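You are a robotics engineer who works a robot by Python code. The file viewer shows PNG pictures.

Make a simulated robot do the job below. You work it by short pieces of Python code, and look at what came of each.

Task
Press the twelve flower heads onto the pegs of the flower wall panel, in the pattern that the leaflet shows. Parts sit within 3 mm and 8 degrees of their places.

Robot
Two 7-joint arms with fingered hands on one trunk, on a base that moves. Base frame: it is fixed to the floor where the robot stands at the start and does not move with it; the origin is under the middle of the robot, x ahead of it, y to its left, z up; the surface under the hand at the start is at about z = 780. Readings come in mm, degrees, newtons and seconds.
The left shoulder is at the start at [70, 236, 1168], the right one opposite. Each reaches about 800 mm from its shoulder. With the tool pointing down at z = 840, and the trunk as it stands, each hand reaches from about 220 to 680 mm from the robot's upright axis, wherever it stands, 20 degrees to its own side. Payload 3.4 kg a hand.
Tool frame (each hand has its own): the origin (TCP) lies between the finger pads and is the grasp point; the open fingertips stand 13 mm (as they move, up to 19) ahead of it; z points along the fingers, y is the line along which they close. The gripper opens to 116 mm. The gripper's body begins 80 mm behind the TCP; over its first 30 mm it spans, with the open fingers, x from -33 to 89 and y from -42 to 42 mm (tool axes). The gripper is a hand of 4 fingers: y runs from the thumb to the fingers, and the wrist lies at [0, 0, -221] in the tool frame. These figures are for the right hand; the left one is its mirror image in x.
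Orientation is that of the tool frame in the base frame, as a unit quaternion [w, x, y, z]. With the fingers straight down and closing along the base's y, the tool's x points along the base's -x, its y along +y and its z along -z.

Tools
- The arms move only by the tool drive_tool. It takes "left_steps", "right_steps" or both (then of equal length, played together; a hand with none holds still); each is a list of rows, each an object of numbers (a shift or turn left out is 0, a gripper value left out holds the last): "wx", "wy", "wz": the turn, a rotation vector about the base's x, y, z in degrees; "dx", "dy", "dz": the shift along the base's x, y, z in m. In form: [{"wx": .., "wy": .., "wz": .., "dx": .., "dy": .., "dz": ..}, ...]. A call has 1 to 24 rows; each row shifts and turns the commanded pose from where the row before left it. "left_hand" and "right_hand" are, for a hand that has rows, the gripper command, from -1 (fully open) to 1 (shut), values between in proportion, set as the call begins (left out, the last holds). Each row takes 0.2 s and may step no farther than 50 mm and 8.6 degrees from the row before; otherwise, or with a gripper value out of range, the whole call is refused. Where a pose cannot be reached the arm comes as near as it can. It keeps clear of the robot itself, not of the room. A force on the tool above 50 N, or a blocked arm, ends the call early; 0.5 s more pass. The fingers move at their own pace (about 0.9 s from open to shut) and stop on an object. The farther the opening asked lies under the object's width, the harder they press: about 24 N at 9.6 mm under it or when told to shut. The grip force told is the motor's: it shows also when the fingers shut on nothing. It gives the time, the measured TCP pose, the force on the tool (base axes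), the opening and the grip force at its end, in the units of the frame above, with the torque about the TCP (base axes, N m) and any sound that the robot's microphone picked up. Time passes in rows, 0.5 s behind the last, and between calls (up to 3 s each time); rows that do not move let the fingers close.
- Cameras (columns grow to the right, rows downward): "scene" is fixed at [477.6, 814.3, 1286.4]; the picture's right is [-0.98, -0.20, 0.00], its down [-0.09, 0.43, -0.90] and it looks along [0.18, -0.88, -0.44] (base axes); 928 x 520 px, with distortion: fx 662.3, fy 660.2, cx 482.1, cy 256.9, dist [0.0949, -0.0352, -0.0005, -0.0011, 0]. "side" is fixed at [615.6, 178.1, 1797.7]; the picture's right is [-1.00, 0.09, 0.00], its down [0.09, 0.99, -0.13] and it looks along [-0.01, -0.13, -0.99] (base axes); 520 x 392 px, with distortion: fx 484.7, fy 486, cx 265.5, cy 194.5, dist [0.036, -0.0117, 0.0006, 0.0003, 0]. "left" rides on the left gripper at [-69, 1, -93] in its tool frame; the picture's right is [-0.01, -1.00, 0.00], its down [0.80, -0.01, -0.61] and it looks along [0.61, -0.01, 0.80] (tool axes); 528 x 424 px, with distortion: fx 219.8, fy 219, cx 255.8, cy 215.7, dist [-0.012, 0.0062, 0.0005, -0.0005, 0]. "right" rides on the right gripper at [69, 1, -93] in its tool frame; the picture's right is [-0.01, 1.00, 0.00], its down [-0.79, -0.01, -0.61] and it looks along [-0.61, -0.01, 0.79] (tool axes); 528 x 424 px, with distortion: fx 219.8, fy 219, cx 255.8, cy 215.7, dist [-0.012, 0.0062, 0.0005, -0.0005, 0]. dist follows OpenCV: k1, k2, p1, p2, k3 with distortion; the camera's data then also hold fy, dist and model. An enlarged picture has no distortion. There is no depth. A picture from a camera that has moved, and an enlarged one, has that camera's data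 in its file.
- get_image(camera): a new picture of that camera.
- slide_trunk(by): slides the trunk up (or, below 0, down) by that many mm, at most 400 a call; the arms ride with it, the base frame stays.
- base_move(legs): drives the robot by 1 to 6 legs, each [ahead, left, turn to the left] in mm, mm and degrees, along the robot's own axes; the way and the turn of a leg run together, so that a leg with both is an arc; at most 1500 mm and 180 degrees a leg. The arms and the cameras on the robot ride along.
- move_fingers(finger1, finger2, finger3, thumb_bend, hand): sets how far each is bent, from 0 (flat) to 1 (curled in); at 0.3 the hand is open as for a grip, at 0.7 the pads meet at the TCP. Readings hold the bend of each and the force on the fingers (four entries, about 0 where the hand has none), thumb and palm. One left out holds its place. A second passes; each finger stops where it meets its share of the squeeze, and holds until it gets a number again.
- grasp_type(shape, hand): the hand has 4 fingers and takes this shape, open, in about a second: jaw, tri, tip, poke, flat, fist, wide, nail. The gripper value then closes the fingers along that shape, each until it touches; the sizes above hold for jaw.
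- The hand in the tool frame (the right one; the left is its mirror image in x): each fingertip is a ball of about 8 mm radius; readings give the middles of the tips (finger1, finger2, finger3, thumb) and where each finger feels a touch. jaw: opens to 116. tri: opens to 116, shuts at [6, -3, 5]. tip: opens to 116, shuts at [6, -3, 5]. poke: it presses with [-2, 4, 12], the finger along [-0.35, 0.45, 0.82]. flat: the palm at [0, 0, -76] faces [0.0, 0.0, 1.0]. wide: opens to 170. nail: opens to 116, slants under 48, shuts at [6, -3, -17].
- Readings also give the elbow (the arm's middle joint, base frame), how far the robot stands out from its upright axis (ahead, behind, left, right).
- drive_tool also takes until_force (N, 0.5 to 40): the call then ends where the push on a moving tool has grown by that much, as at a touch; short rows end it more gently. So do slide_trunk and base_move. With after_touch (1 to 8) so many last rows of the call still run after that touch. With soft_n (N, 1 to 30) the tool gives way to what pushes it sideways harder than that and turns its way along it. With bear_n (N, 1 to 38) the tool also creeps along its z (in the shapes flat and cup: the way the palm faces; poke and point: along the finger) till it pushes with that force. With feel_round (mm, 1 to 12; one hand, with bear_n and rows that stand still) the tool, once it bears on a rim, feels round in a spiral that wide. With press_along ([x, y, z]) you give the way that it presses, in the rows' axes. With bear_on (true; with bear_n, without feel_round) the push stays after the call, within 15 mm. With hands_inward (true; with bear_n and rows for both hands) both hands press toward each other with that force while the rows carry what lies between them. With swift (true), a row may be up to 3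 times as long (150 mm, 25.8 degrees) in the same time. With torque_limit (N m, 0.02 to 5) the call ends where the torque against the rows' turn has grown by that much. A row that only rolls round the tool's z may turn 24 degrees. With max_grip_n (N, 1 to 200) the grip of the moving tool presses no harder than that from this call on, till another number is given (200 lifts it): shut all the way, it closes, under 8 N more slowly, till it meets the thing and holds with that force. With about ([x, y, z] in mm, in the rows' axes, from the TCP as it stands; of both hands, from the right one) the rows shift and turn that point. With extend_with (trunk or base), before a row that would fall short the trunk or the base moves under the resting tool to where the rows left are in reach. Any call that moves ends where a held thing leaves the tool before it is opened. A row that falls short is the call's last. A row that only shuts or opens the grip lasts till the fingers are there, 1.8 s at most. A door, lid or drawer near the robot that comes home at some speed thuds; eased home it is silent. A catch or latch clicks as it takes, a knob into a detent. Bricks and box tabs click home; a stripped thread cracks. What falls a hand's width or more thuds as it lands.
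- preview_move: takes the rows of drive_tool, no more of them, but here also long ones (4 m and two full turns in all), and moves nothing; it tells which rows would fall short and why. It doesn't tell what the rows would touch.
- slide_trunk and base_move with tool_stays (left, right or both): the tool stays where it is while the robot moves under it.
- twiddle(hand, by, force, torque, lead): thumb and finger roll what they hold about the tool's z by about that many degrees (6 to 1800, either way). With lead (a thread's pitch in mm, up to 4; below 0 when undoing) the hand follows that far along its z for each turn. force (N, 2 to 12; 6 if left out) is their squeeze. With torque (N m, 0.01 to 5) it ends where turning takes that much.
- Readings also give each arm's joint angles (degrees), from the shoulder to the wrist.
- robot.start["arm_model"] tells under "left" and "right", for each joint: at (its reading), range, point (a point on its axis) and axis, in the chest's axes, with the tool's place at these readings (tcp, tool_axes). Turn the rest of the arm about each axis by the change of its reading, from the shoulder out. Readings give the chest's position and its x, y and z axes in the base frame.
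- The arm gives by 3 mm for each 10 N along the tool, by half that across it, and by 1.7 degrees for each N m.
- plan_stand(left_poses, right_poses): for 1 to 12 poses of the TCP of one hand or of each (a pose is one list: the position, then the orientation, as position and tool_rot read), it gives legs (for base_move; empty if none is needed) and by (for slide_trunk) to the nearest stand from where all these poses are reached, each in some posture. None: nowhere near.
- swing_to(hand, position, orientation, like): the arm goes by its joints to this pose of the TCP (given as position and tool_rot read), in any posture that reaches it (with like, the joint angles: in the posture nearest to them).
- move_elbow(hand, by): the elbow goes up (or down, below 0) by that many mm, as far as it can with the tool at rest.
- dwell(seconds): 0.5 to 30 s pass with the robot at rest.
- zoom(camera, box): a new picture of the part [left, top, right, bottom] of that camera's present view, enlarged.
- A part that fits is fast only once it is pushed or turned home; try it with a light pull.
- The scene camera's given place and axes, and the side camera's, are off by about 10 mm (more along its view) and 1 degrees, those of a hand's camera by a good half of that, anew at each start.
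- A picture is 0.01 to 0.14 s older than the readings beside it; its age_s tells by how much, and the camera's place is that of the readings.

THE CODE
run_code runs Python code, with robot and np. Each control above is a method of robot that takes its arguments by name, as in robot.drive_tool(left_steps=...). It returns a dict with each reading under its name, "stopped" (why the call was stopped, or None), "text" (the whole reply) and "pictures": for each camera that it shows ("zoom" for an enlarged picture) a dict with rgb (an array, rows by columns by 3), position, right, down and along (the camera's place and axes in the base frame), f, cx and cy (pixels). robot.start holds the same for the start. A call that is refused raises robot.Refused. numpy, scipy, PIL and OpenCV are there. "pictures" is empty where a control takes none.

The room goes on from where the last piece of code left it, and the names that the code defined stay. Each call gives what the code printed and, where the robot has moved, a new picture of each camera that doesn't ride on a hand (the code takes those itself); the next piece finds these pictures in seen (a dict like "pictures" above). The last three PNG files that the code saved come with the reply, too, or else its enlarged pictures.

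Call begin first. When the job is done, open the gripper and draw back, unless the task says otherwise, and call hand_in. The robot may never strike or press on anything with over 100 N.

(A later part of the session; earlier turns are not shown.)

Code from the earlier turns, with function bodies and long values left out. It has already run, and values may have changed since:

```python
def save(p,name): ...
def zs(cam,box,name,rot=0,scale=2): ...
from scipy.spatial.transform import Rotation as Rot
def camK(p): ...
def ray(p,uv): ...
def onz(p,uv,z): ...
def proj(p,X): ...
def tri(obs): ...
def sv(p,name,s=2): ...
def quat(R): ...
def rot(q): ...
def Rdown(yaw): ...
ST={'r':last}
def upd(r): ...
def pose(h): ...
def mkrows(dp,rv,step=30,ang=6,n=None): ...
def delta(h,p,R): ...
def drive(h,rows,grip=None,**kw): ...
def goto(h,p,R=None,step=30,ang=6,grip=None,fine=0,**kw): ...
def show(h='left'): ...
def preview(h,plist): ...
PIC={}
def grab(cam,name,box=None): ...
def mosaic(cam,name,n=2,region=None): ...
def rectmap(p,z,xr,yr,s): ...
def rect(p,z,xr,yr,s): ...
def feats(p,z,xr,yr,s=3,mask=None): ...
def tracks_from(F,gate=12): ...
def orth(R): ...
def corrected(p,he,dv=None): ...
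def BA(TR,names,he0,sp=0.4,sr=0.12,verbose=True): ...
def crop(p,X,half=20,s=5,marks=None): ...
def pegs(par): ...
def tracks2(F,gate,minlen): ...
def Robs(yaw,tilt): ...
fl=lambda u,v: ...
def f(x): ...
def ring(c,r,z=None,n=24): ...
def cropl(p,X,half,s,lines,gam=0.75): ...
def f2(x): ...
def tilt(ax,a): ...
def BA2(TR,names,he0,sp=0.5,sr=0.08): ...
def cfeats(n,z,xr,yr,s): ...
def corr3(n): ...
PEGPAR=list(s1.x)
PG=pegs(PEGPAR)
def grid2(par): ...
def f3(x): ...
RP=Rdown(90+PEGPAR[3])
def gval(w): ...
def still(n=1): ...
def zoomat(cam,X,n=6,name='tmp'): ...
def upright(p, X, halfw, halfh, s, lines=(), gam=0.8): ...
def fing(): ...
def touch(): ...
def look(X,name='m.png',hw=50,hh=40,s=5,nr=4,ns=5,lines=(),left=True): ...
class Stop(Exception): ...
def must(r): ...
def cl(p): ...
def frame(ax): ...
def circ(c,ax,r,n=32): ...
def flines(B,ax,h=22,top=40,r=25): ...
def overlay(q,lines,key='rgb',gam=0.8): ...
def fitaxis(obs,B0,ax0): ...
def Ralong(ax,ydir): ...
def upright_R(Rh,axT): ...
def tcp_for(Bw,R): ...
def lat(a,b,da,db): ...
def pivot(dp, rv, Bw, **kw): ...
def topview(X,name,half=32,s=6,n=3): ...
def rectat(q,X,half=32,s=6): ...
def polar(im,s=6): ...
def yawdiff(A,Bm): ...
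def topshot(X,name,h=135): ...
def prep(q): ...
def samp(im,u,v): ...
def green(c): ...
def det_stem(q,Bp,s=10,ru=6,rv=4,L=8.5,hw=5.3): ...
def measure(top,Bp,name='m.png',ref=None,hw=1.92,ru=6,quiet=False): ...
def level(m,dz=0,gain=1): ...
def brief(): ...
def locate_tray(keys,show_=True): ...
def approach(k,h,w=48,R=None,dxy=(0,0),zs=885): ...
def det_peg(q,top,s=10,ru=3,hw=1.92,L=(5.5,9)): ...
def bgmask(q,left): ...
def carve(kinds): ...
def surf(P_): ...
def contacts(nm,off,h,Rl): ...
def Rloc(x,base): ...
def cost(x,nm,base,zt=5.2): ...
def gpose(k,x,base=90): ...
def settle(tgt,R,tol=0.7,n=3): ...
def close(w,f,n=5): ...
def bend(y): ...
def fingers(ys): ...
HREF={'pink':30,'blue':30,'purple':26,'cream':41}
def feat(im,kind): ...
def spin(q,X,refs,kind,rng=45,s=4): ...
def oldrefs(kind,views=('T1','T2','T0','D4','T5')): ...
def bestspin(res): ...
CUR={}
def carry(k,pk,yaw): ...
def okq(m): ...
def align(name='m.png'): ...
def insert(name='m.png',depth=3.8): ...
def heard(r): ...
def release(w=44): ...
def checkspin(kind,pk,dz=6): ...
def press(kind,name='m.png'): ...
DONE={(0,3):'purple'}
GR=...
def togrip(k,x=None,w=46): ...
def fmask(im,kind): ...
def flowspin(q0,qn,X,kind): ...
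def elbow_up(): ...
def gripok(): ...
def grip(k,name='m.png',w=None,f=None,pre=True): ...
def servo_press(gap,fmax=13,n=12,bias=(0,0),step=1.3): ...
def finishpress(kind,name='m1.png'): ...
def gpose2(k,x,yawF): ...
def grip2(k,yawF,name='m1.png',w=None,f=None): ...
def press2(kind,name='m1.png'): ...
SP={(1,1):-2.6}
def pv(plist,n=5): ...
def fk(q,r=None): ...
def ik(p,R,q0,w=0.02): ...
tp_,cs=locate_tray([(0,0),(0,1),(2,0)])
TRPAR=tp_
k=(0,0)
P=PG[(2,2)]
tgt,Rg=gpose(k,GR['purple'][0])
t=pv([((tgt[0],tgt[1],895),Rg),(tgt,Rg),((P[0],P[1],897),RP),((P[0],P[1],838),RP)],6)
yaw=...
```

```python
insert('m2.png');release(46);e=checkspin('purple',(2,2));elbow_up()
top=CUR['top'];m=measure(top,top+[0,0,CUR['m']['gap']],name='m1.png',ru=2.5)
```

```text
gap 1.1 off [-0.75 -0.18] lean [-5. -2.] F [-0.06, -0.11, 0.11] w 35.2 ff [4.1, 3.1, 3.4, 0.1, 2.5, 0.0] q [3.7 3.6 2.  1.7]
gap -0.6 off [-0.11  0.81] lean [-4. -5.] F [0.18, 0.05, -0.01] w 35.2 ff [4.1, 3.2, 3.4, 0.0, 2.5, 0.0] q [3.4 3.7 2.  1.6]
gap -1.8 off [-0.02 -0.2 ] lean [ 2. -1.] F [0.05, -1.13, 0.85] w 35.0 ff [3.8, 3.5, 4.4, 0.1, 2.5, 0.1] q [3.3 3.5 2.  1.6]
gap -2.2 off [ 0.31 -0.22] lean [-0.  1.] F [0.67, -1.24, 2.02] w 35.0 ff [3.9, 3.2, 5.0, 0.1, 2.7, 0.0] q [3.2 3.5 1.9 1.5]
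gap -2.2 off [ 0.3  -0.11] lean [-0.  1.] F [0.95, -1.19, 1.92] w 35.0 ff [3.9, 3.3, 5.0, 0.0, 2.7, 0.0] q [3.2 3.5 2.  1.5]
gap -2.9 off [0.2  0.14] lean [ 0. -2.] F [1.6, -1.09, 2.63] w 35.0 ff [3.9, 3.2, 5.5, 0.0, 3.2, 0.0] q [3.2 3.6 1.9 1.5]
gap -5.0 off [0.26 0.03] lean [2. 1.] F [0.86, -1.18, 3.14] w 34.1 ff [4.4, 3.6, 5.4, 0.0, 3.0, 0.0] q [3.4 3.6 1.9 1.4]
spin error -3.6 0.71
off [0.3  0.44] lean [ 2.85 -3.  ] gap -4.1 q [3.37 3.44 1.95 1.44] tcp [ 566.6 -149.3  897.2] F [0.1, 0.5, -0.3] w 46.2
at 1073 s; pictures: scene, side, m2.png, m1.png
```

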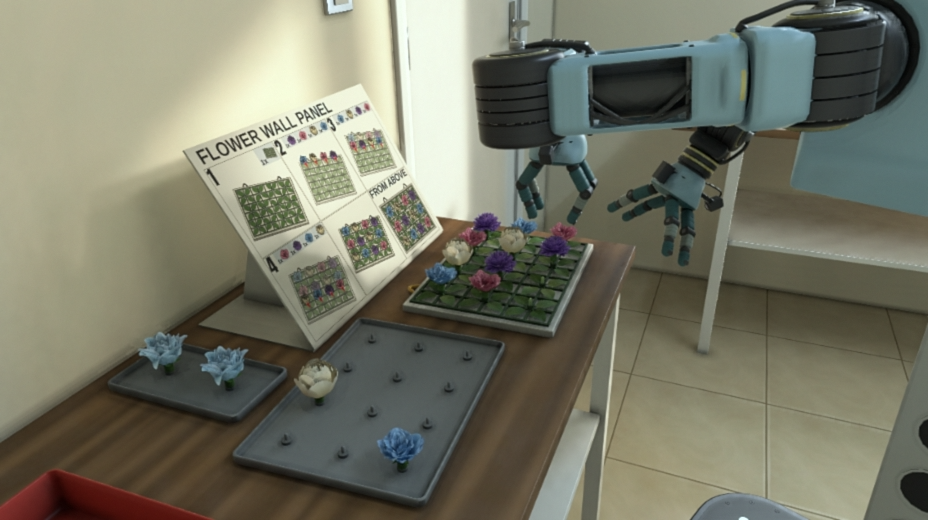

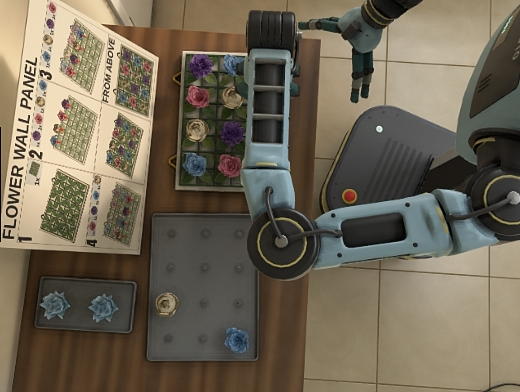

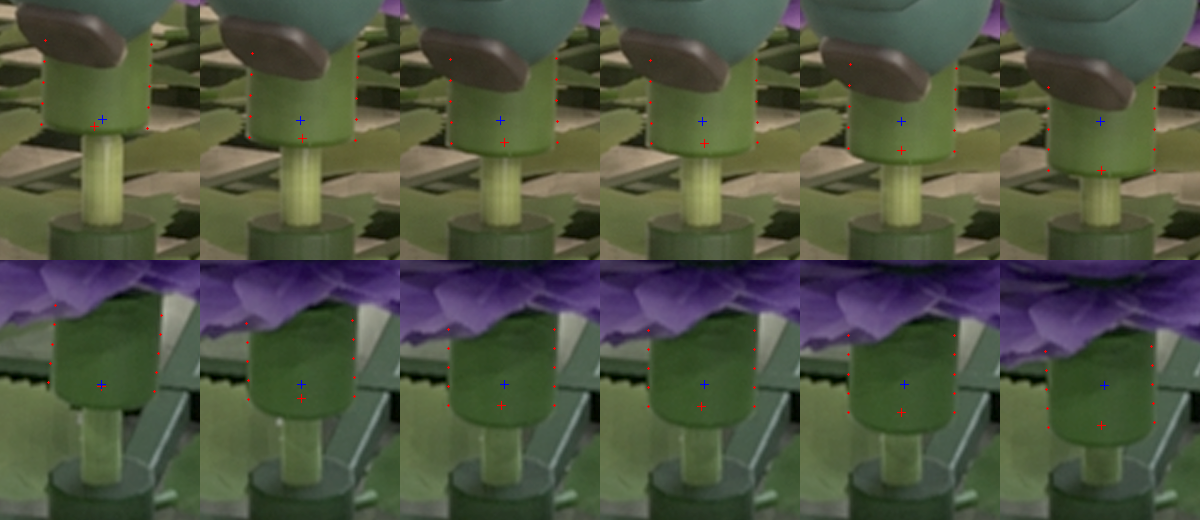

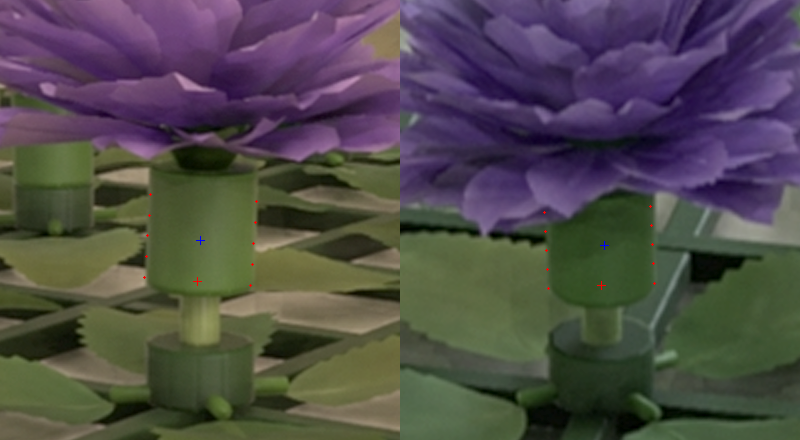

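```python
press2('purple')
```

```text
STOPPED stopped in row 7 (left hand): the force on the tool changed by as much as was asked; the commanded pose now lies on the row's line, as far along as the tool got
z 863.1 F [-1.1, -0.2, 0.1] w 0.1 g 0.0 ff [0.0, 0.0, 0.0, 0.0, 0.0, 0.1] tz [] tipz [-20.9, -22.0, -21.0, 5.9]
z 862.9 [0.18 0.35 2.17] [] | z 863.0 [-0.25  0.59  5.23] [] | z 862.8 [-0.42  0.45  6.  ] [] | z 860.1 [-0.15  0.22  7.3 ] [] | z 859.2 [-0.28  0.56  5.45] [] | z 857.2 [-0.64  0.79  7.04] ['heard: snap'] | z 855.5 [-0.25  0.29  9.37] [] | z 856.7 [-0.01  1.14 12.63] [] | 
spin error -0.6 0.78
at 1092 s; pictures: scene, side, m1.png
```

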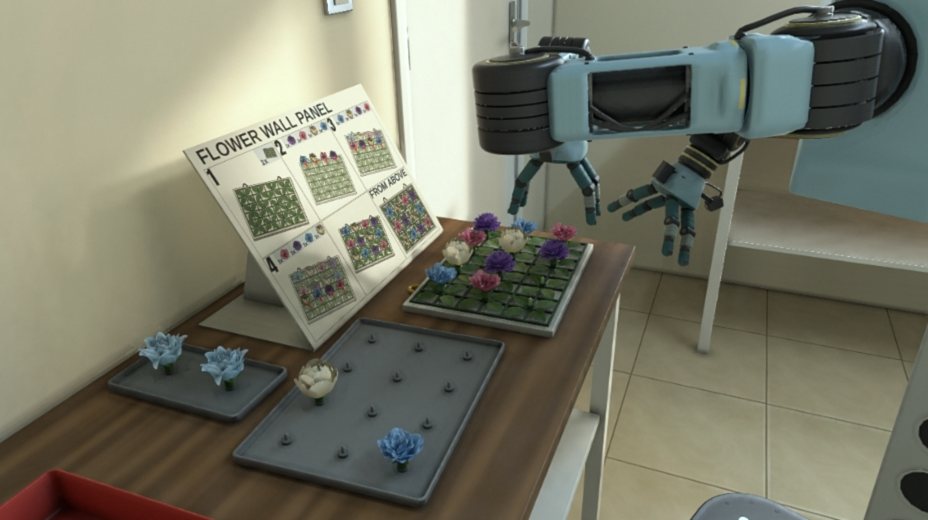

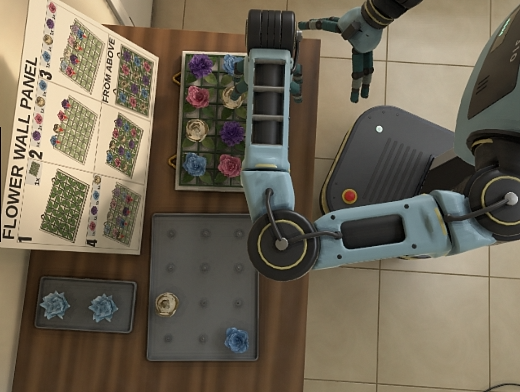

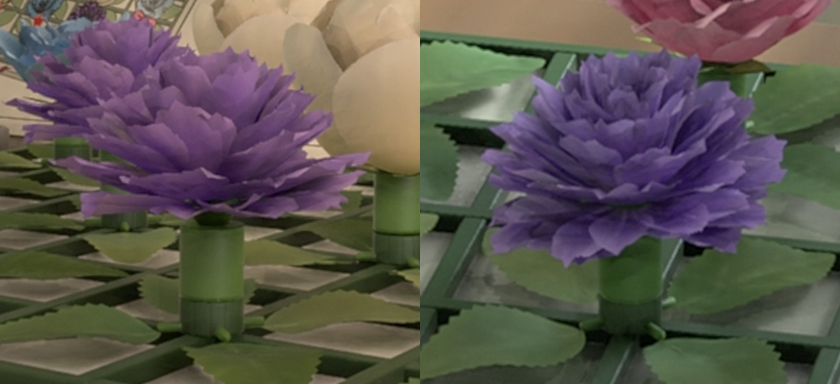

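```python
tp_,cs=locate_tray([(0,1),(2,0)]);TRPAR=tp_;TG=grid2(TRPAR);RT=Rdown(90+TRPAR[3])
k=(2,0);P=PG[(2,1)];tgt,Rg=gpose(k,GR['blue'][0]);print(tgt)
t=pv([((tgt[0],tgt[1],895),Rg),(tgt,Rg),((P[0],P[1],897),RP),((P[0],P[1],838),RP)],6);print(t)
if t.startswith('every'):
    togrip(k);print(ST['r']['left_joint angles'],ST['r']['left_elbow'])
    yaw=grip2(k,TRPAR[3]);gripok()
```

```text
tray [728.18 211.79  -6.04] shift [6.28 0.49 1.76] res [ 0.11  0.21 -0.1  -0.14] [0.96, 0.96]
[669.25 320.28 820.21]
every row is in reach
err [-0.55 -0.28 -1.41]
[73.0, 103.3, -97.6, 96.7, -91.8, 69.5, 26.5] [411.3, 386.7, 1167.6]
z 820.3 F [0.09, 0.58, -0.23] w 30.5 g 4.7 ff [4.3, 1.4, 3.7, 0.0, 1.9, 0.0] tz [1.7, 2.6, 0.9, 5.2] tipz [4.0, 4.6, 4.4, 4.5]
yaw old refs -14.805997795336399 0.75 pre-grip ref -15.041334971436886 0.82 before -6.041334971436885
[[-18.1, 22.5, 4.0], [18.7, 20.8, 4.6], [19.0, -24.5, 4.4], [-18.3, -20.9, 4.5]]
dz [-2.3 -2.  -3.5  0.7] mean -2.2
Traceback (most recent call last):
  File "code152", line 7, in <module>
    yaw=grip2(k,TRPAR[3]);gripok()
                          ~~~~~~^^
  File "code100", line 7, in gripok
    if not -1.6<md<2.2: raise Stop('grip height')
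                        ^^^^^^^^^^^^^^^^^^^^^^^^^
Stop: grip height
at 1106 s; pictures: scene, side, m1.png
```

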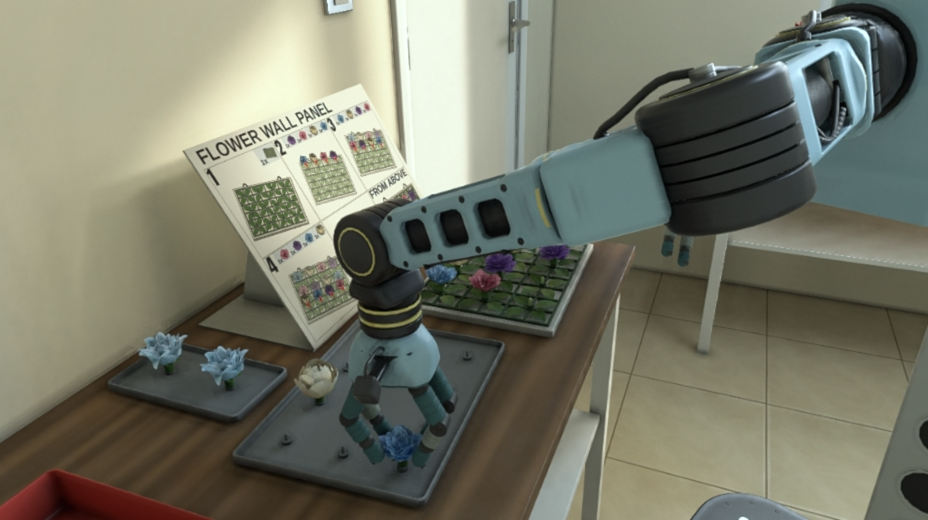

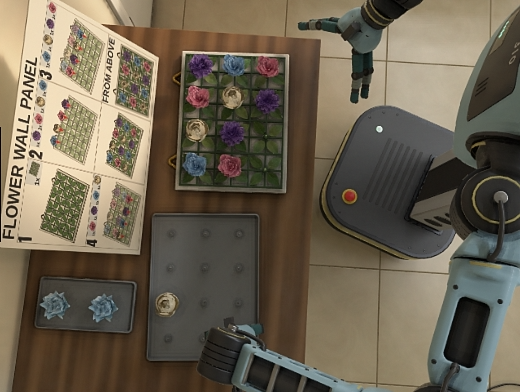

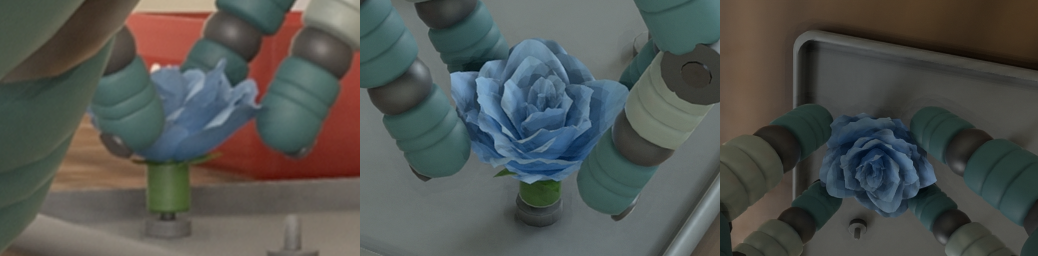

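```python
pre=cl(PIC['lpre'])
drive('left',still(4),grip=gval(46));brief()
c=TG[k];X=c+[0,0,HREF['blue']]
a,b,im=look(c+[0,0,26],'m2.png',hw=45,hh=32,s=4,nr=5,ns=5)
yawF=spin(cl(PIC['ltmp']),X,[(pre,X,TRPAR[3])],'blue')[0][0];print(yawF)
tgt,Rg=gpose2(k,GR['blue'][0]+[0,0,1.2,0,0,0],yawF)
settle(tgt,Rg,n=5,tol=0.6)
yaw=grip2(k,yawF);gripok()
```

```text
z 820.4 F [0.05, 0.03, 0.11] w 46.3 g 0.0 ff [0.1, 0.1, 0.0, 0.0, 0.0, 0.1] tz [] tipz [3.7, 4.7, 4.8, 3.8]
-17.041334971436886
err [-0.08 -0.45 -0.51]
z 820.7 F [-0.25, -0.37, 0.09] w 32.0 g 3.9 ff [4.8, 1.5, 4.7, 0.0, 1.1, 0.0] tz [5.0, 6.0, 5.9, 4.0] tipz [4.0, 3.4, 3.1, 3.5]
yaw old refs -24.8059977953364 0.77 pre-grip ref -23.041334971436886 0.87 before -17.041334971436886
[[-19.1, 23.6, 4.0], [19.7, 19.9, 3.4], [18.6, -23.9, 3.1], [-19.1, -21.6, 3.5]]
dz [1.  2.6 2.8 0.5] mean 1.9
at 1113 s; pictures: scene, side, m2.png, m1.png
```

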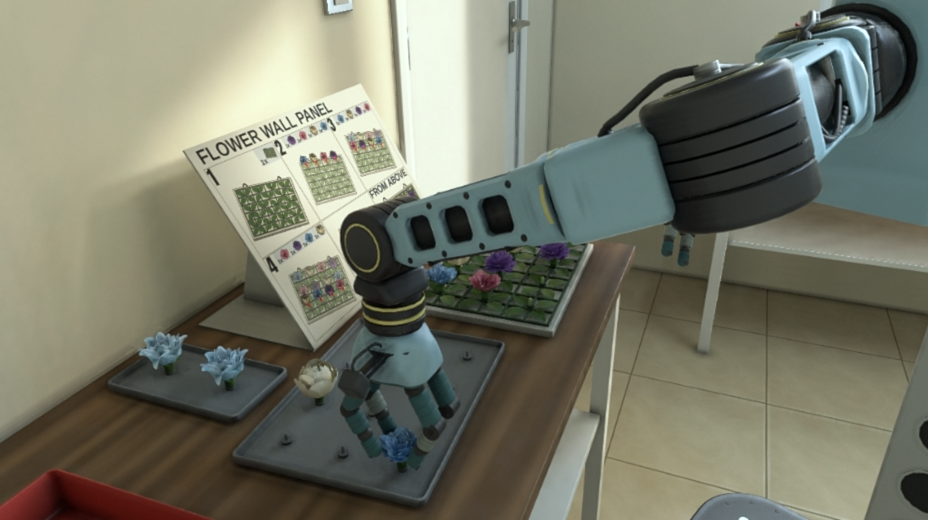

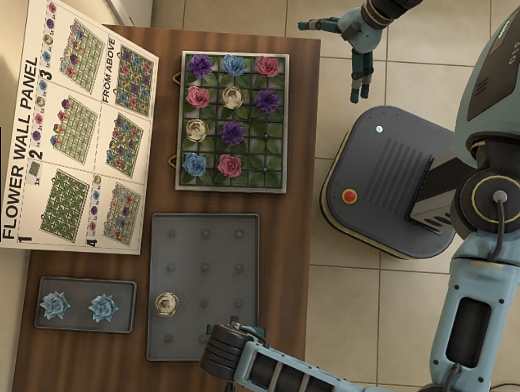

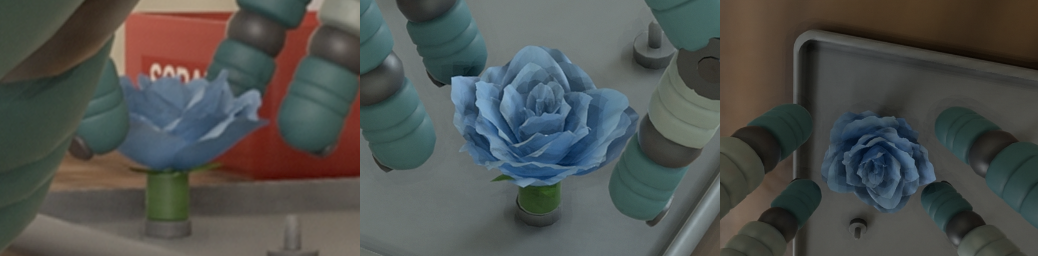

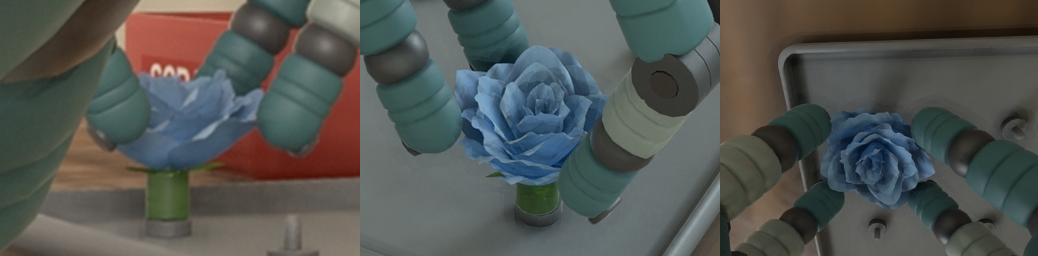

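```python
must(drive('left',mkrows([0,0,4],[0,0,0],step=1.5)+still(3)));brief()
upd(robot.dwell(seconds=4));brief()
upd(robot.dwell(seconds=6));brief()
a,b,im=look(c+[0,0,26],'m1.png',hw=45,hh=32,s=4,nr=5,ns=5);gripok()
```

```text
z 825.9 F [-0.21, -0.41, -0.34] w 31.1 g 4.2 ff [4.7, 1.8, 4.4, 0.0, 1.3, 0.1] tz [5.0, 5.7, 4.8, 4.8] tipz [4.0, 3.4, 3.1, 4.8]
z 825.8 F [-0.22, -0.41, -0.2] w 31.5 g 4.9 ff [4.9, 1.8, 4.7, 0.1, 1.5, 0.0] tz [4.5, 6.1, 5.1, 4.3] tipz [4.0, 3.4, 3.1, 3.3]
z 825.9 F [-0.39, -0.46, -0.22] w 31.2 g 5.2 ff [5.3, 1.4, 5.3, 0.0, 1.1, 0.1] tz [5.4, 6.1, 5.5, 5.4] tipz [4.0, 3.4, 3.1, 4.6]
dz [1.4 2.7 2.4 0.8] mean 1.9
at 1124 s; pictures: scene, side, m1.png
```

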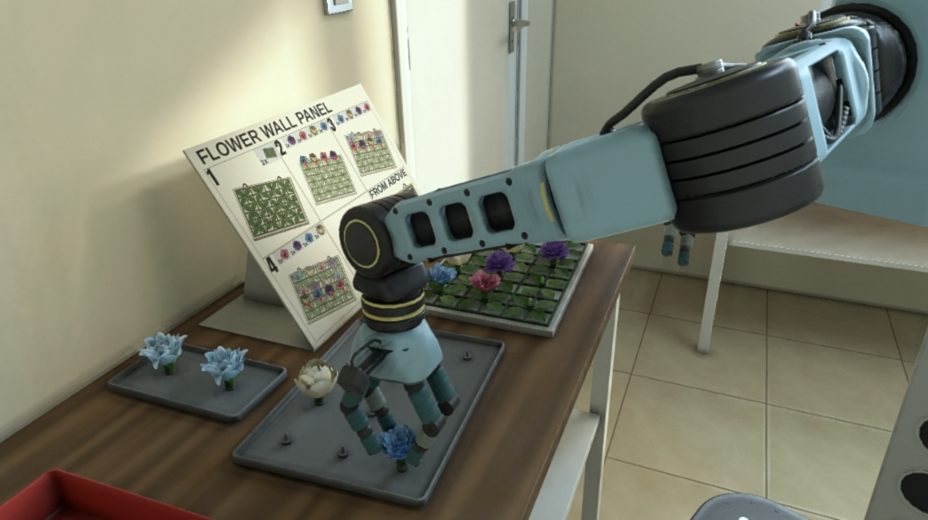

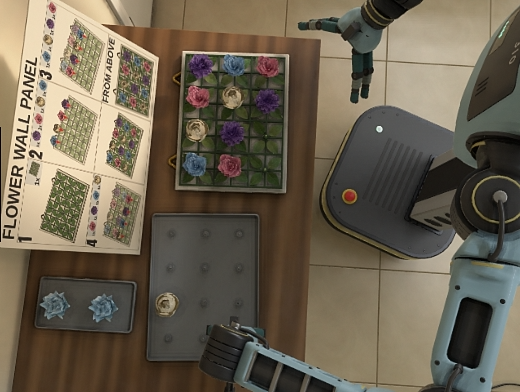

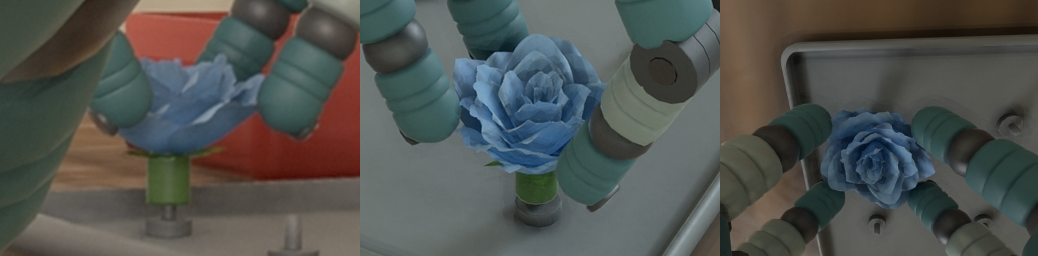

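```python
c0_=TG[k].copy();TG[k]=c0_+[0,0,4.5]
try: carry(k,(2,1),yaw)
finally: TG[k]=c0_
print(ST['r']['left_joint angles'],ST['r']['left_elbow']);m=align('m1.png')
```

```text
z 838.2 F [0.1, 0.2, -0.5] w 31.1 g 5.1 ff [5.3, 1.2, 5.2, 0.0, 1.2, 0.0] tz [4.5, 6.1, 4.9, 5.5] tipz [4.0, 3.4, 3.1, 4.6]
z 856.1 F [0.0, -0.9, 0.2] w 30.5 g 5.3 ff [5.2, 0.5, 5.1, 0.1, 1.1, 0.1] tz [6.0, 6.7, 4.8, 4.9] tipz [5.0, 3.6, 4.6, 4.6]
[79.3, 50.9, -92.4, 112.5, -98.0, 87.0, 99.2] [568.1, 204.8, 1118.6]
off [-0.19  1.41] lean [-1.95 -0.77] gap 10.9 q [3.69 3.72 2.65 2.2 ] tcp [573.1 -79.1 856.1] F [0.0, -0.9, 0.2] w 30.5
off [-0.08 -0.37] lean [-0.66 -3.34] gap 8.1 q [3.64 3.84 2.65 2.19] tcp [574.7 -82.8 853.9] F [0.1, 0.6, -0.1] w 30.3
off [-1.46  0.1 ] lean [ 1.08 -0.6 ] gap 6.5 q [3.58 3.73 2.63 2.17] tcp [574.7 -80.7 852.2] F [0.8, -0.3, -0.4] w 30.2
off [0.87 0.13] lean [-5.32 -2.6 ] gap 3.5 q [3.71 3.48 2.71 2.17] tcp [576.1 -80.8 848.9] F [-0.1, -0.6, -0.7] w 30.2
off [0.73 0.66] lean [-2.42 -1.12] gap 1.6 q [3.72 3.48 2.74 2.18] tcp [575.  -81.1 848.5] F [1.1, 0.1, 0.4] w 30.2
off [-0.11 -0.48] lean [-2.02 -0.11] gap 1.6 q [3.71 3.54 2.74 2.18] tcp [574.6 -81.2 847.5] F [-0.4, 0.2, -0.4] w 29.9
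at 1143 s; pictures: scene, side, m1.png
```

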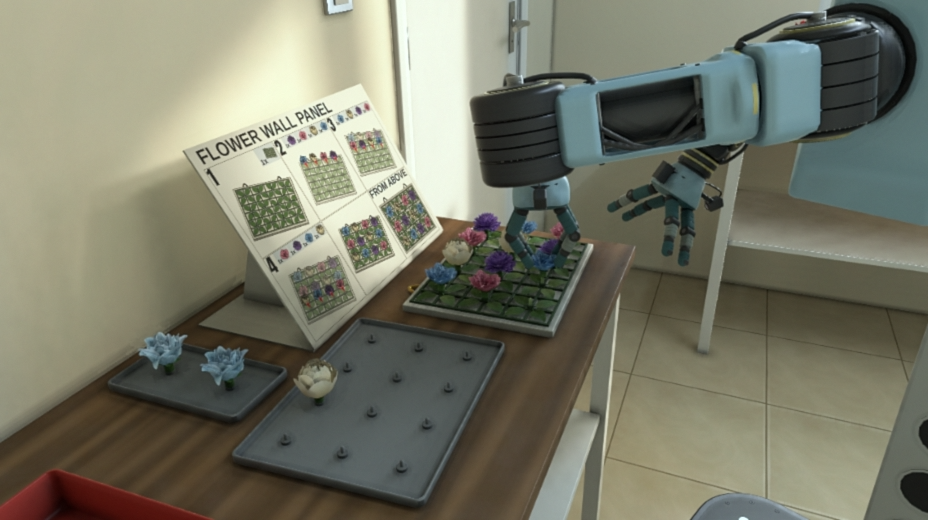

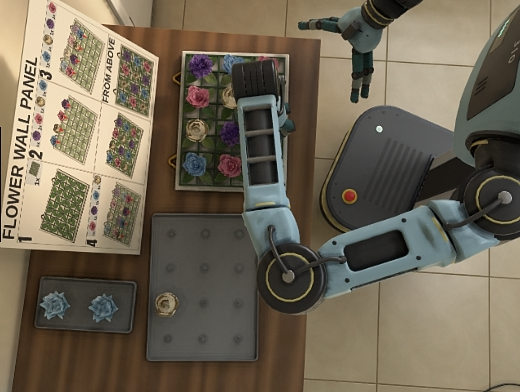

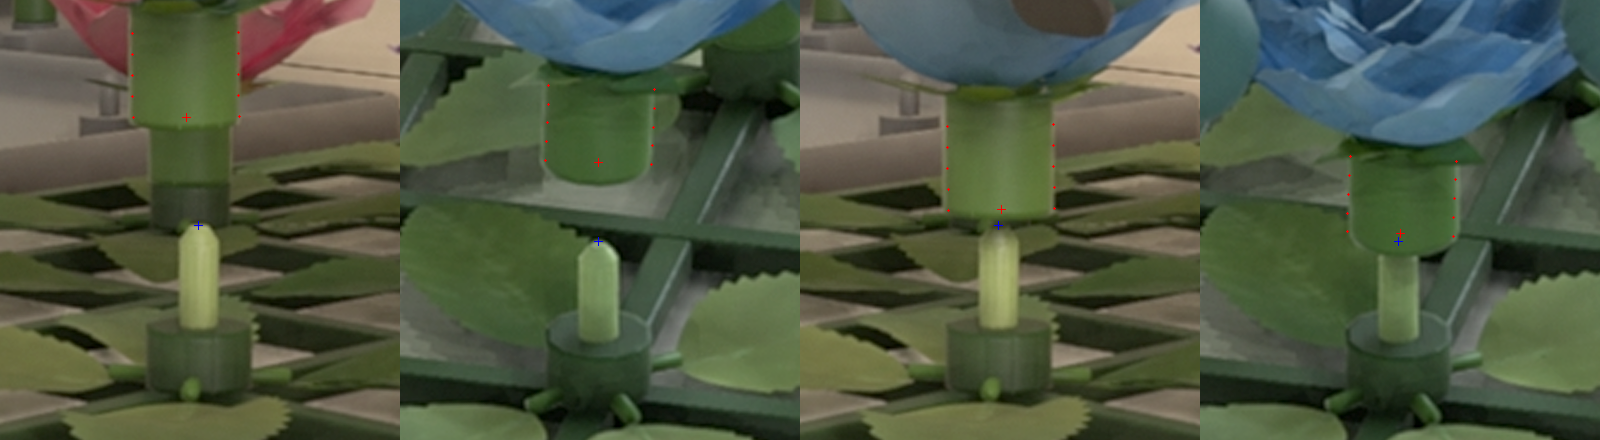

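```python
insert('m2.png');release();e=checkspin('blue',(2,1));elbow_up()
top=CUR['top'];m=measure(top,top+[0,0,CUR['m']['gap']],name='m1.png',ru=2.5)
```

```text
gap 0.4 off [0.35 1.04] lean [-2. -0.] F [0.15, -0.04, -0.19] w 29.9 ff [3.3, 0.5, 3.2, 0.0, 1.5, 0.0] q [3.5 3.4 2.7 2.1]
gap -0.8 off [ 0.6  -0.04] lean [-5. -2.] F [0.05, 0.27, 0.51] w 29.1 ff [2.4, 0.4, 2.2, 0.1, 1.5, 0.0] q [3.3 3.5 2.7 2.1]
gap -1.5 off [ 0.52 -0.04] lean [-3. -0.] F [-0.06, -0.13, 1.08] w 30.9 ff [2.5, 0.4, 2.3, 0.0, 0.9, 0.0] q [3.4 3.4 2.8 2. ]
gap -1.6 off [ 0.53 -0.19] lean [-3.  0.] F [0.32, -0.07, 0.86] w 30.8 ff [2.4, 0.3, 2.2, 0.1, 0.8, 0.1] q [3.4 3.4 2.8 2. ]
gap -2.4 off [0.43 0.78] lean [-4. -8.] F [0.37, -0.19, 1.87] w 30.7 ff [4.2, 0.9, 3.1, 0.0, 1.9, 0.0] q [3.3 3.5 2.7 2. ]
gap -3.2 off [ 0.52 -0.06] lean [-4. -2.] F [0.06, 0.5, 3.07] w 29.6 ff [4.0, 1.2, 3.1, 0.1, 2.1, 0.0] q [3.3 3.6 2.6 1.9]
gap -4.3 off [ 0.61 -0.43] lean [-5.  7.] F [0.02, -0.07, 2.35] w 30.3 ff [3.8, 1.7, 2.9, 0.0, 2.4, 0.0] q [3.5 3.4 2.5 1.5]
spin error -9.6 0.77
off [0.56 0.03] lean [-2.89 -1.48] gap -4.0 q [3.3  3.41 2.4  1.44] tcp [573.9 -77.8 895.6] F [0.2, 0.6, -0.4] w 43.3
at 1158 s; pictures: scene, side, m2.png, m1.png
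```

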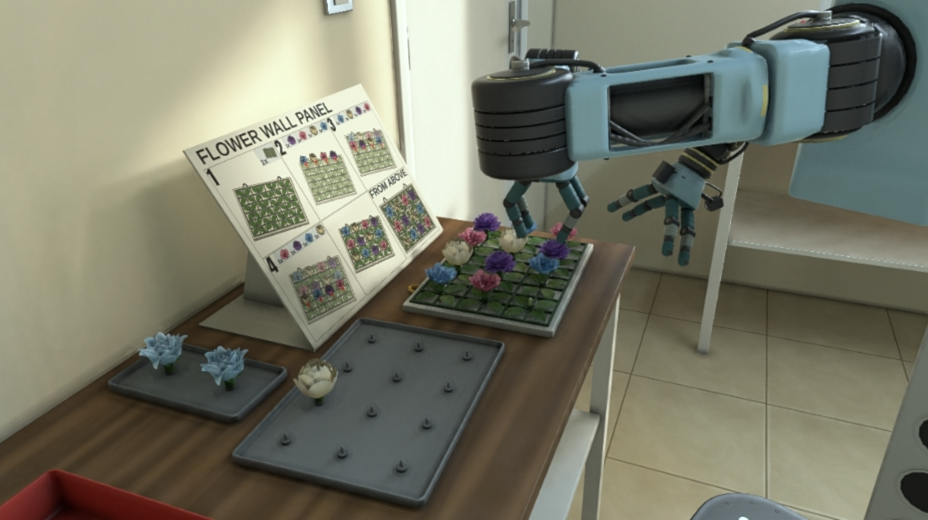

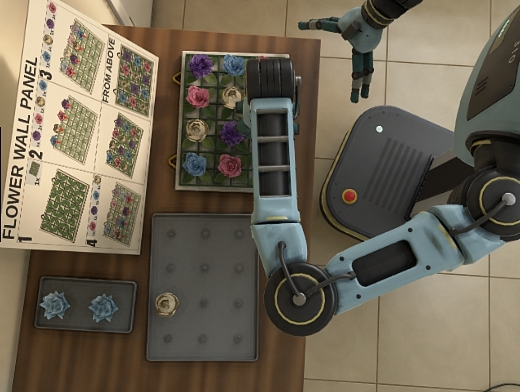

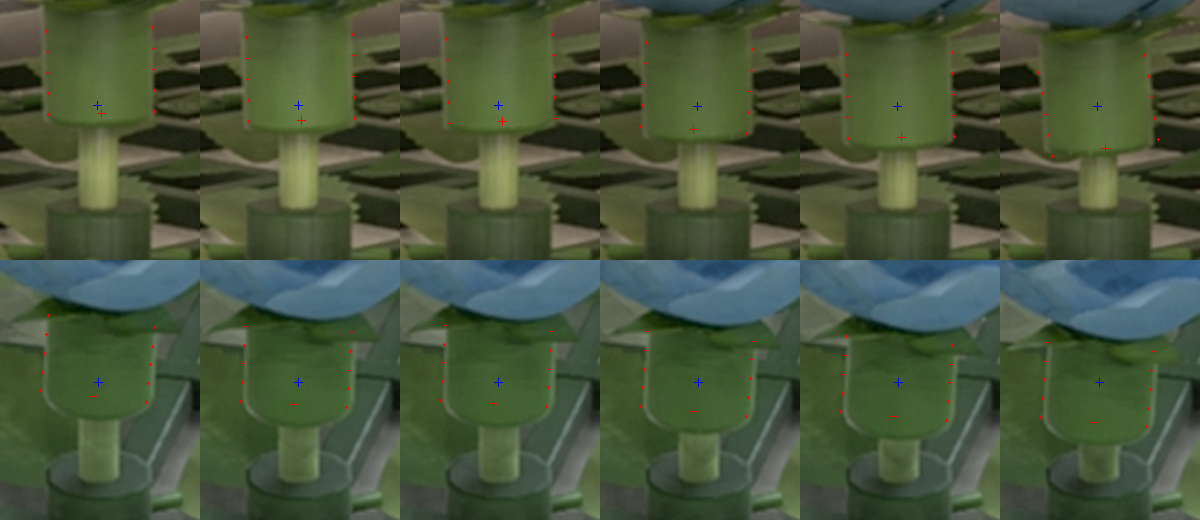

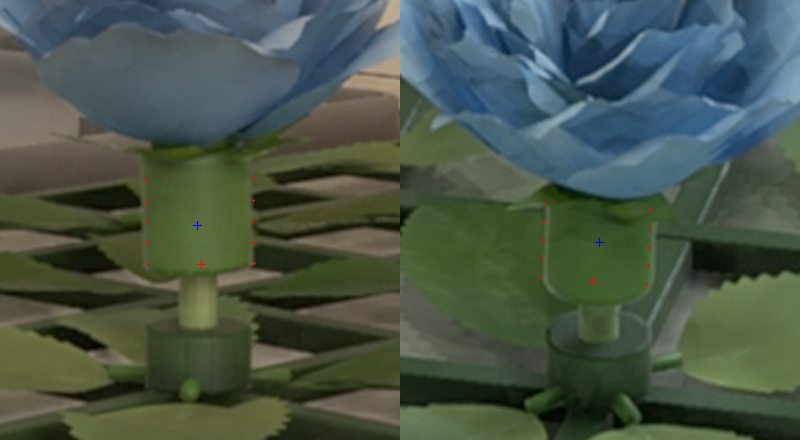

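```python
press2('blue')
```

```text
STOPPED stopped in row 7 (left hand): the force on the tool changed by as much as was asked; the commanded pose now lies on the row's line, as far along as the tool got
z 860.1 F [-0.4, 0.4, -0.4] w 0.1 g 0.0 ff [0.0, 0.1, 0.0, 0.0, 0.1, 0.0] tz [] tipz [-20.9, -20.6, -20.9, 6.0]
z 859.6 [0.07 0.39 2.1 ] [] | z 859.0 [-0.07 -0.1   3.53] [] | z 857.8 [0.09 0.26 6.06] [] | z 856.9 [-0.35 -0.01  7.36] [] | z 853.4 [-0.05 -0.3   4.73] [] | z 854.2 [-0.59  0.    5.95] ['heard: snap'] | z 853.4 [-1.12  0.53  7.98] [] | z 853.6 [-1.09  0.3  13.23] [] | 
spin error -8.6 0.75
at 1177 s; pictures: scene, side, m1.png
```

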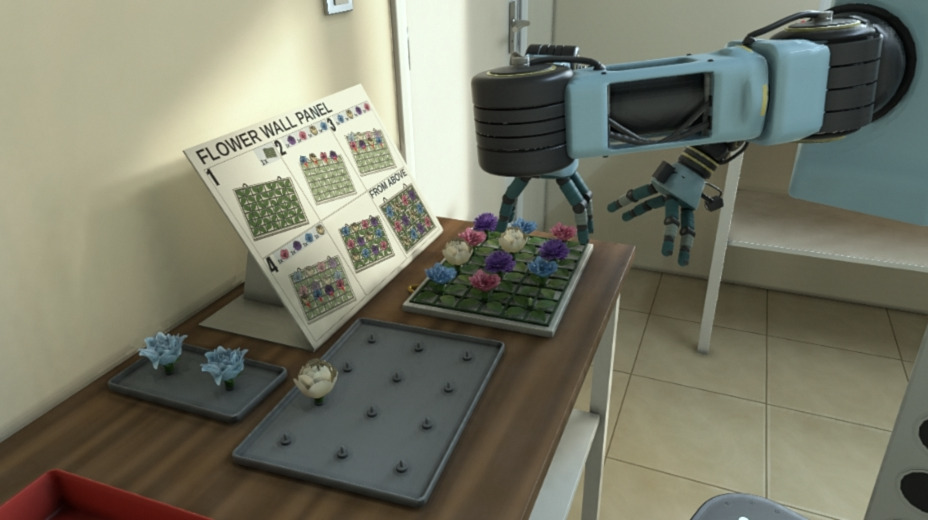

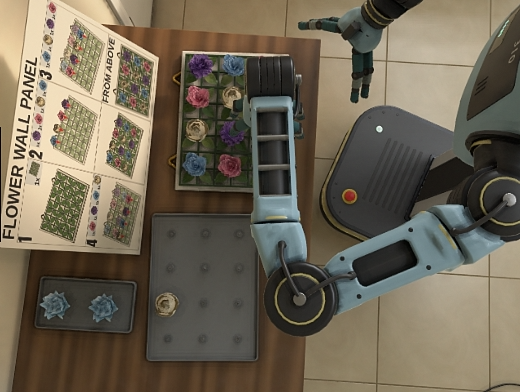

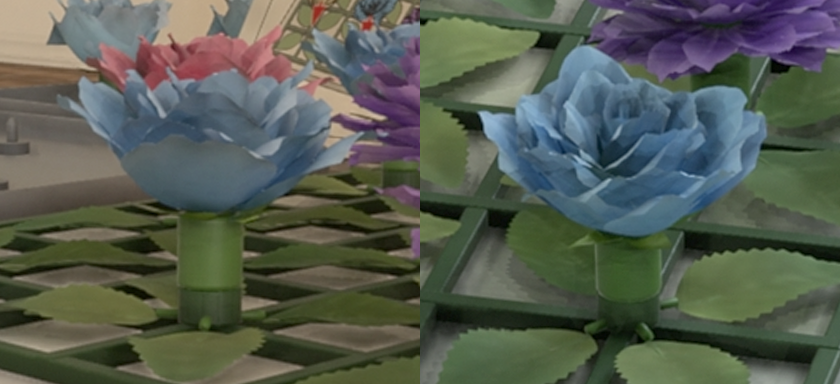

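```python
def twist(pk,e,extra=1.0,name='m1.png'):
    kind=DONE[pk];P=PG[pk];x,w,f=GR[kind];x=x.copy()
    if kind in('pink','blue'): x[2]+=1.2;x[3]+=5
    Rt=Rot.from_euler('z',PEGPAR[3]+e,degrees=True)
    tgt=np.array([P[0],P[1],801.8])+Rt.apply(x[:3]);Rg=Rt*Rloc(x,90)
    must(goto('left',(tgt[0],tgt[1],900),Rg,grip=gval(45)))
    must(goto('left',tgt+[0,0,36],Rg,step=10,fine=1))
    must(goto('left',tgt+[0,0,4],Rg,step=5,until_force=2.5));settle(tgt,Rg,n=4)
    close(w,2);close(w,f,4);brief()
    n=int(np.ceil((abs(e)+extra)/3));da=-np.sign(e)*(abs(e)+extra)/n
    for i in range(n):
        r=pivot(np.zeros(3),np.array([0,0,da]),np.array([P[0],P[1],tgt[2]]),torque_limit=0.12)
        print(r['left_ft_torque'],heard(r));brief()
    drive('left',still(4),grip=gval(45));brief()
    must(drive('left',mkrows([0,0,28],[0,0,0],step=4),until_force=2.5))
    must(goto('left',(P[0],P[1],900),RP,step=10))
    SP[pk]=checkspin(kind,pk,dz=0);elbow_up()
    look(np.array([P[0],P[1],820]),name,hw=35,hh=32,s=6,nr=5,ns=6,left=True)
twist((2,1),-8.6)
```

```text
err [-0.44  0.33 -0.1 ]
z 835.5 F [0.32, -0.48, 0.56] w 30.6 g 3.6 ff [2.6, 0.6, 2.3, 0.0, 1.3, 0.0] tz [6.6, 7.1, 7.4, 4.6] tipz [4.0, 4.8, 4.0, 4.2]
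[-0.02, 0.01, -0.01] []
z 837.8 F [-0.2, -0.1, -0.6] w 30.0 g 3.5 ff [3.4, 0.6, 1.7, 0.1, 1.0, 0.0] tz [7.1, 6.2, 6.7, 5.0] tipz [5.0, 4.8, 4.0, 4.5]
[-0.01, 0.03, -0.01] []
z 837.6 F [-0.1, -0.7, 2.0] w 29.8 g 3.2 ff [2.9, 0.8, 2.3, 0.0, 1.1, 0.0] tz [6.7, 7.0, 7.2, 5.2] tipz [3.7, 4.8, 3.9, 4.5]
[0.01, 0.03, -0.02] []
z 837.6 F [-0.1, -0.1, 2.1] w 29.9 g 3.5 ff [3.0, 0.4, 2.2, 0.0, 1.5, 0.0] tz [7.0, 6.5, 7.0, 4.8] tipz [3.7, 4.8, 3.9, 4.5]
[0.01, -0.02, 0.0] []
z 837.6 F [0.5, -1.3, 2.1] w 29.9 g 3.5 ff [2.6, 0.5, 2.9, 0.0, 1.3, 0.0] tz [7.4, 6.9, 6.4, 5.3] tipz [3.7, 4.8, 3.9, 4.5]
z 836.8 F [0.09, -0.16, 0.57] w 45.9 g 0.0 ff [0.0, 0.0, 0.0, 0.0, 0.0, 0.0] tz [] tipz [4.0, 4.7, 3.6, 3.6]
spin error -3.6 0.75
at 1195 s; pictures: scene, side, m1.png
```

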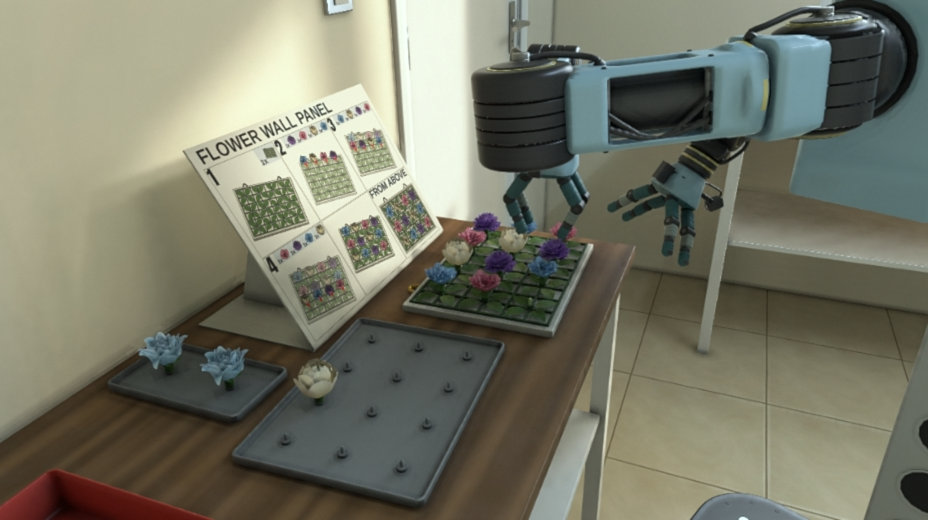

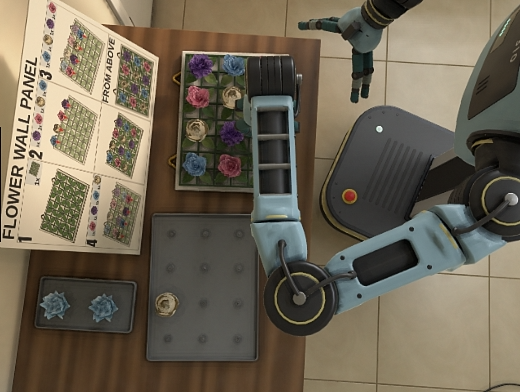

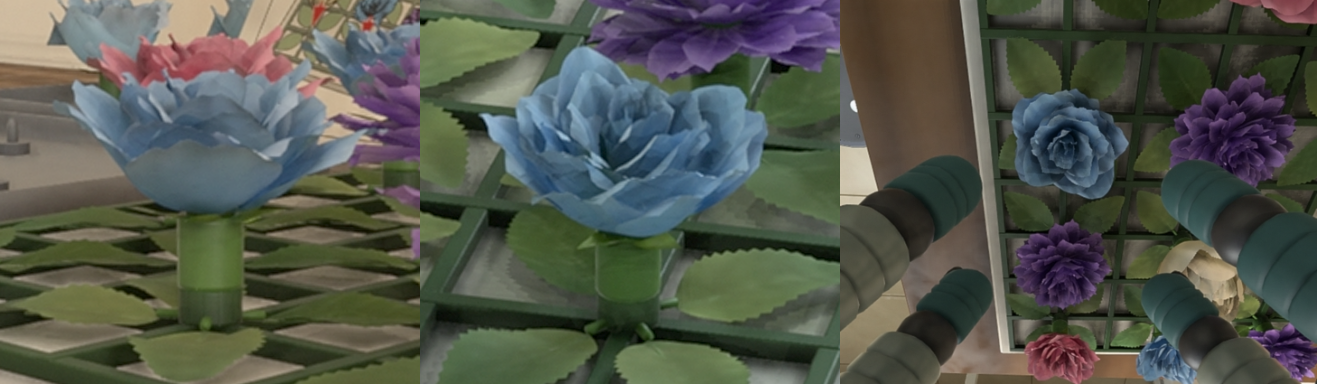

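```python
old=TG[(0,1)].copy()
tp_,cs=locate_tray([(0,1)]);new=grid2(tp_)[(0,1)];print(new-old)
TG[(0,1)]=new
k=(0,1);P=PG[(2,0)];tgt,Rg=gpose(k,GR['cream'][0]);print(tgt)
t=pv([((tgt[0],tgt[1],895),Rg),(tgt,Rg),((P[0],P[1],905),RP),((P[0],P[1],848),RP)],6);print(t)
if t.startswith('every') and np.abs(new-old).max()<4:
    togrip(k);print(ST['r']['left_joint angles'],ST['r']['left_elbow'])
    yaw=grip2(k,TRPAR[3]);gripok()
```

```text
tray [728.68 211.92  -6.12] shift [6.78 0.61 1.69] res [-0. -0.] [0.96]
[0.53 0.03 0.  ]
[801.21 239.07 829.51]
every row is in reach
err [ 0.39 -0.17 -1.01]
[70.6, 75.0, -86.8, 64.4, -87.7, 73.5, 12.9] [513.1, 310.2, 1133.4]
z 828.3 F [0.29, -0.16, -0.06] w 30.3 g 5.9 ff [3.3, 3.9, 1.3, 0.0, 5.9, 0.0] tz [3.7, 3.1, 2.6, 3.9] tipz [4.3, 3.0, 2.2, 4.0]
yaw old refs 0.19400220466360008 0.25 pre-grip ref -5.041334971436885 0.78 before -6.041334971436885
[[-18.9, 20.9, 4.3], [18.4, 23.4, 3.0], [18.7, -19.5, 2.2], [-19.4, -21.4, 4.0]]
dz [-0.6  0.1  0.4 -0.1] mean -0.1
at 1208 s; pictures: scene, side, m1.png
```

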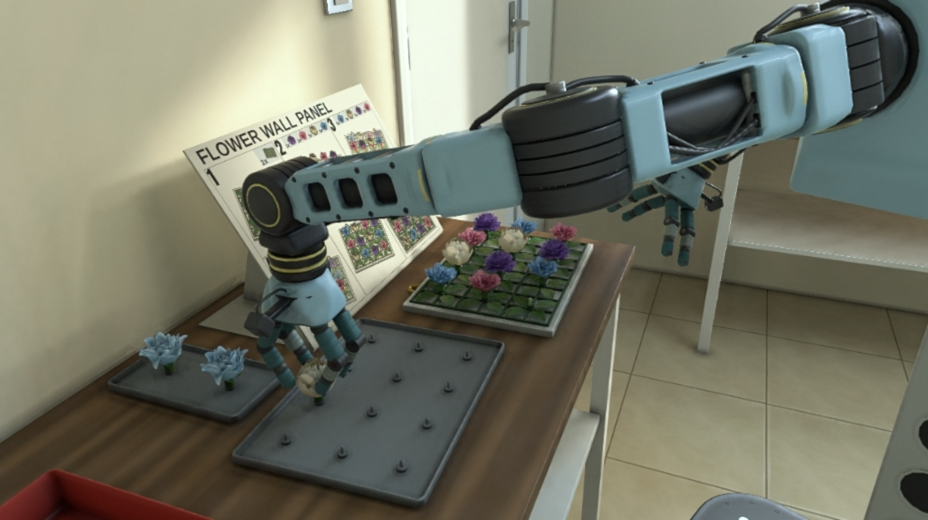

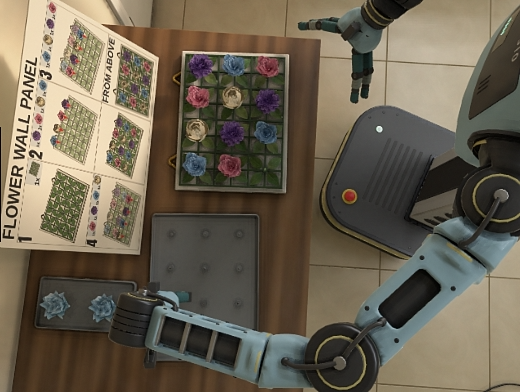

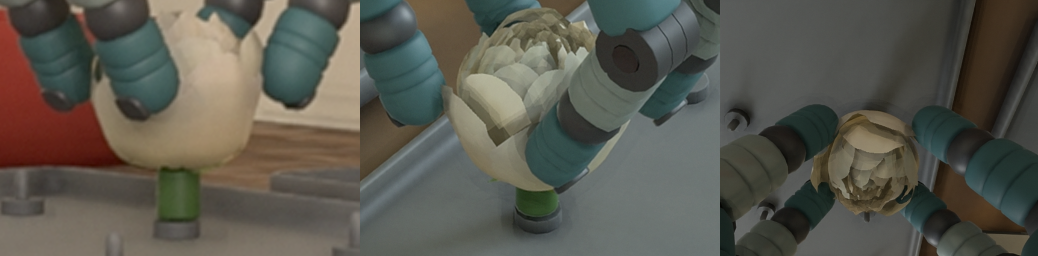

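```python
carry(k,(2,0),yaw);print(ST['r']['left_joint angles'],ST['r']['left_elbow']);m=align('m1.png')
```

```text
z 844.4 F [-0.3, 0.0, 0.2] w 30.3 g 5.9 ff [3.2, 3.9, 1.3, 0.1, 5.7, 0.0] tz [3.5, 2.8, 2.2, 4.1] tipz [4.3, 3.0, 2.2, 4.0]
z 861.9 F [0.1, -0.3, -1.0] w 29.6 g 4.0 ff [2.6, 3.4, 1.2, 0.1, 5.0, 0.0] tz [4.6, 2.9, 3.4, 3.6] tipz [4.6, 5.1, 3.5, 3.9]
[74.0, 70.1, -87.8, 124.1, -102.0, 82.3, 76.4] [528.0, 288.7, 1128.6]
off [1.06 0.21] lean [-1.6   0.81] gap 10.9 q [3.82 3.06 2.51 1.87] tcp [583.9  -8.4 861.9] F [0.1, -0.3, -1.0] w 29.6
off [-0.78  0.14] lean [1.6  3.21] gap 8.3 q [3.89 3.04 2.52 1.87] tcp [582.9  -8.2 860.5] F [-0.3, -0.2, 0.0] w 29.6
off [ 0.03 -0.89] lean [-1.78 -1.78] gap 6.0 q [4.01 3.33 2.65 1.87] tcp [585.2  -8.8 857.8] F [0.5, -0.6, -0.1] w 29.6
off [-0.   -0.61] lean [-3.2 -2.4] gap 2.9 q [4.07 3.44 2.65 1.84] tcp [583.6  -8.6 855.5] F [0.5, 0.2, 0.2] w 29.6
off [-0.25  0.09] lean [-2.85 -1.24] gap 2.3 q [4.11 3.31 2.62 1.86] tcp [583.3  -8.1 855.2] F [-0.2, 0.2, 0.2] w 29.6
at 1223 s; pictures: scene, side, m1.png
```

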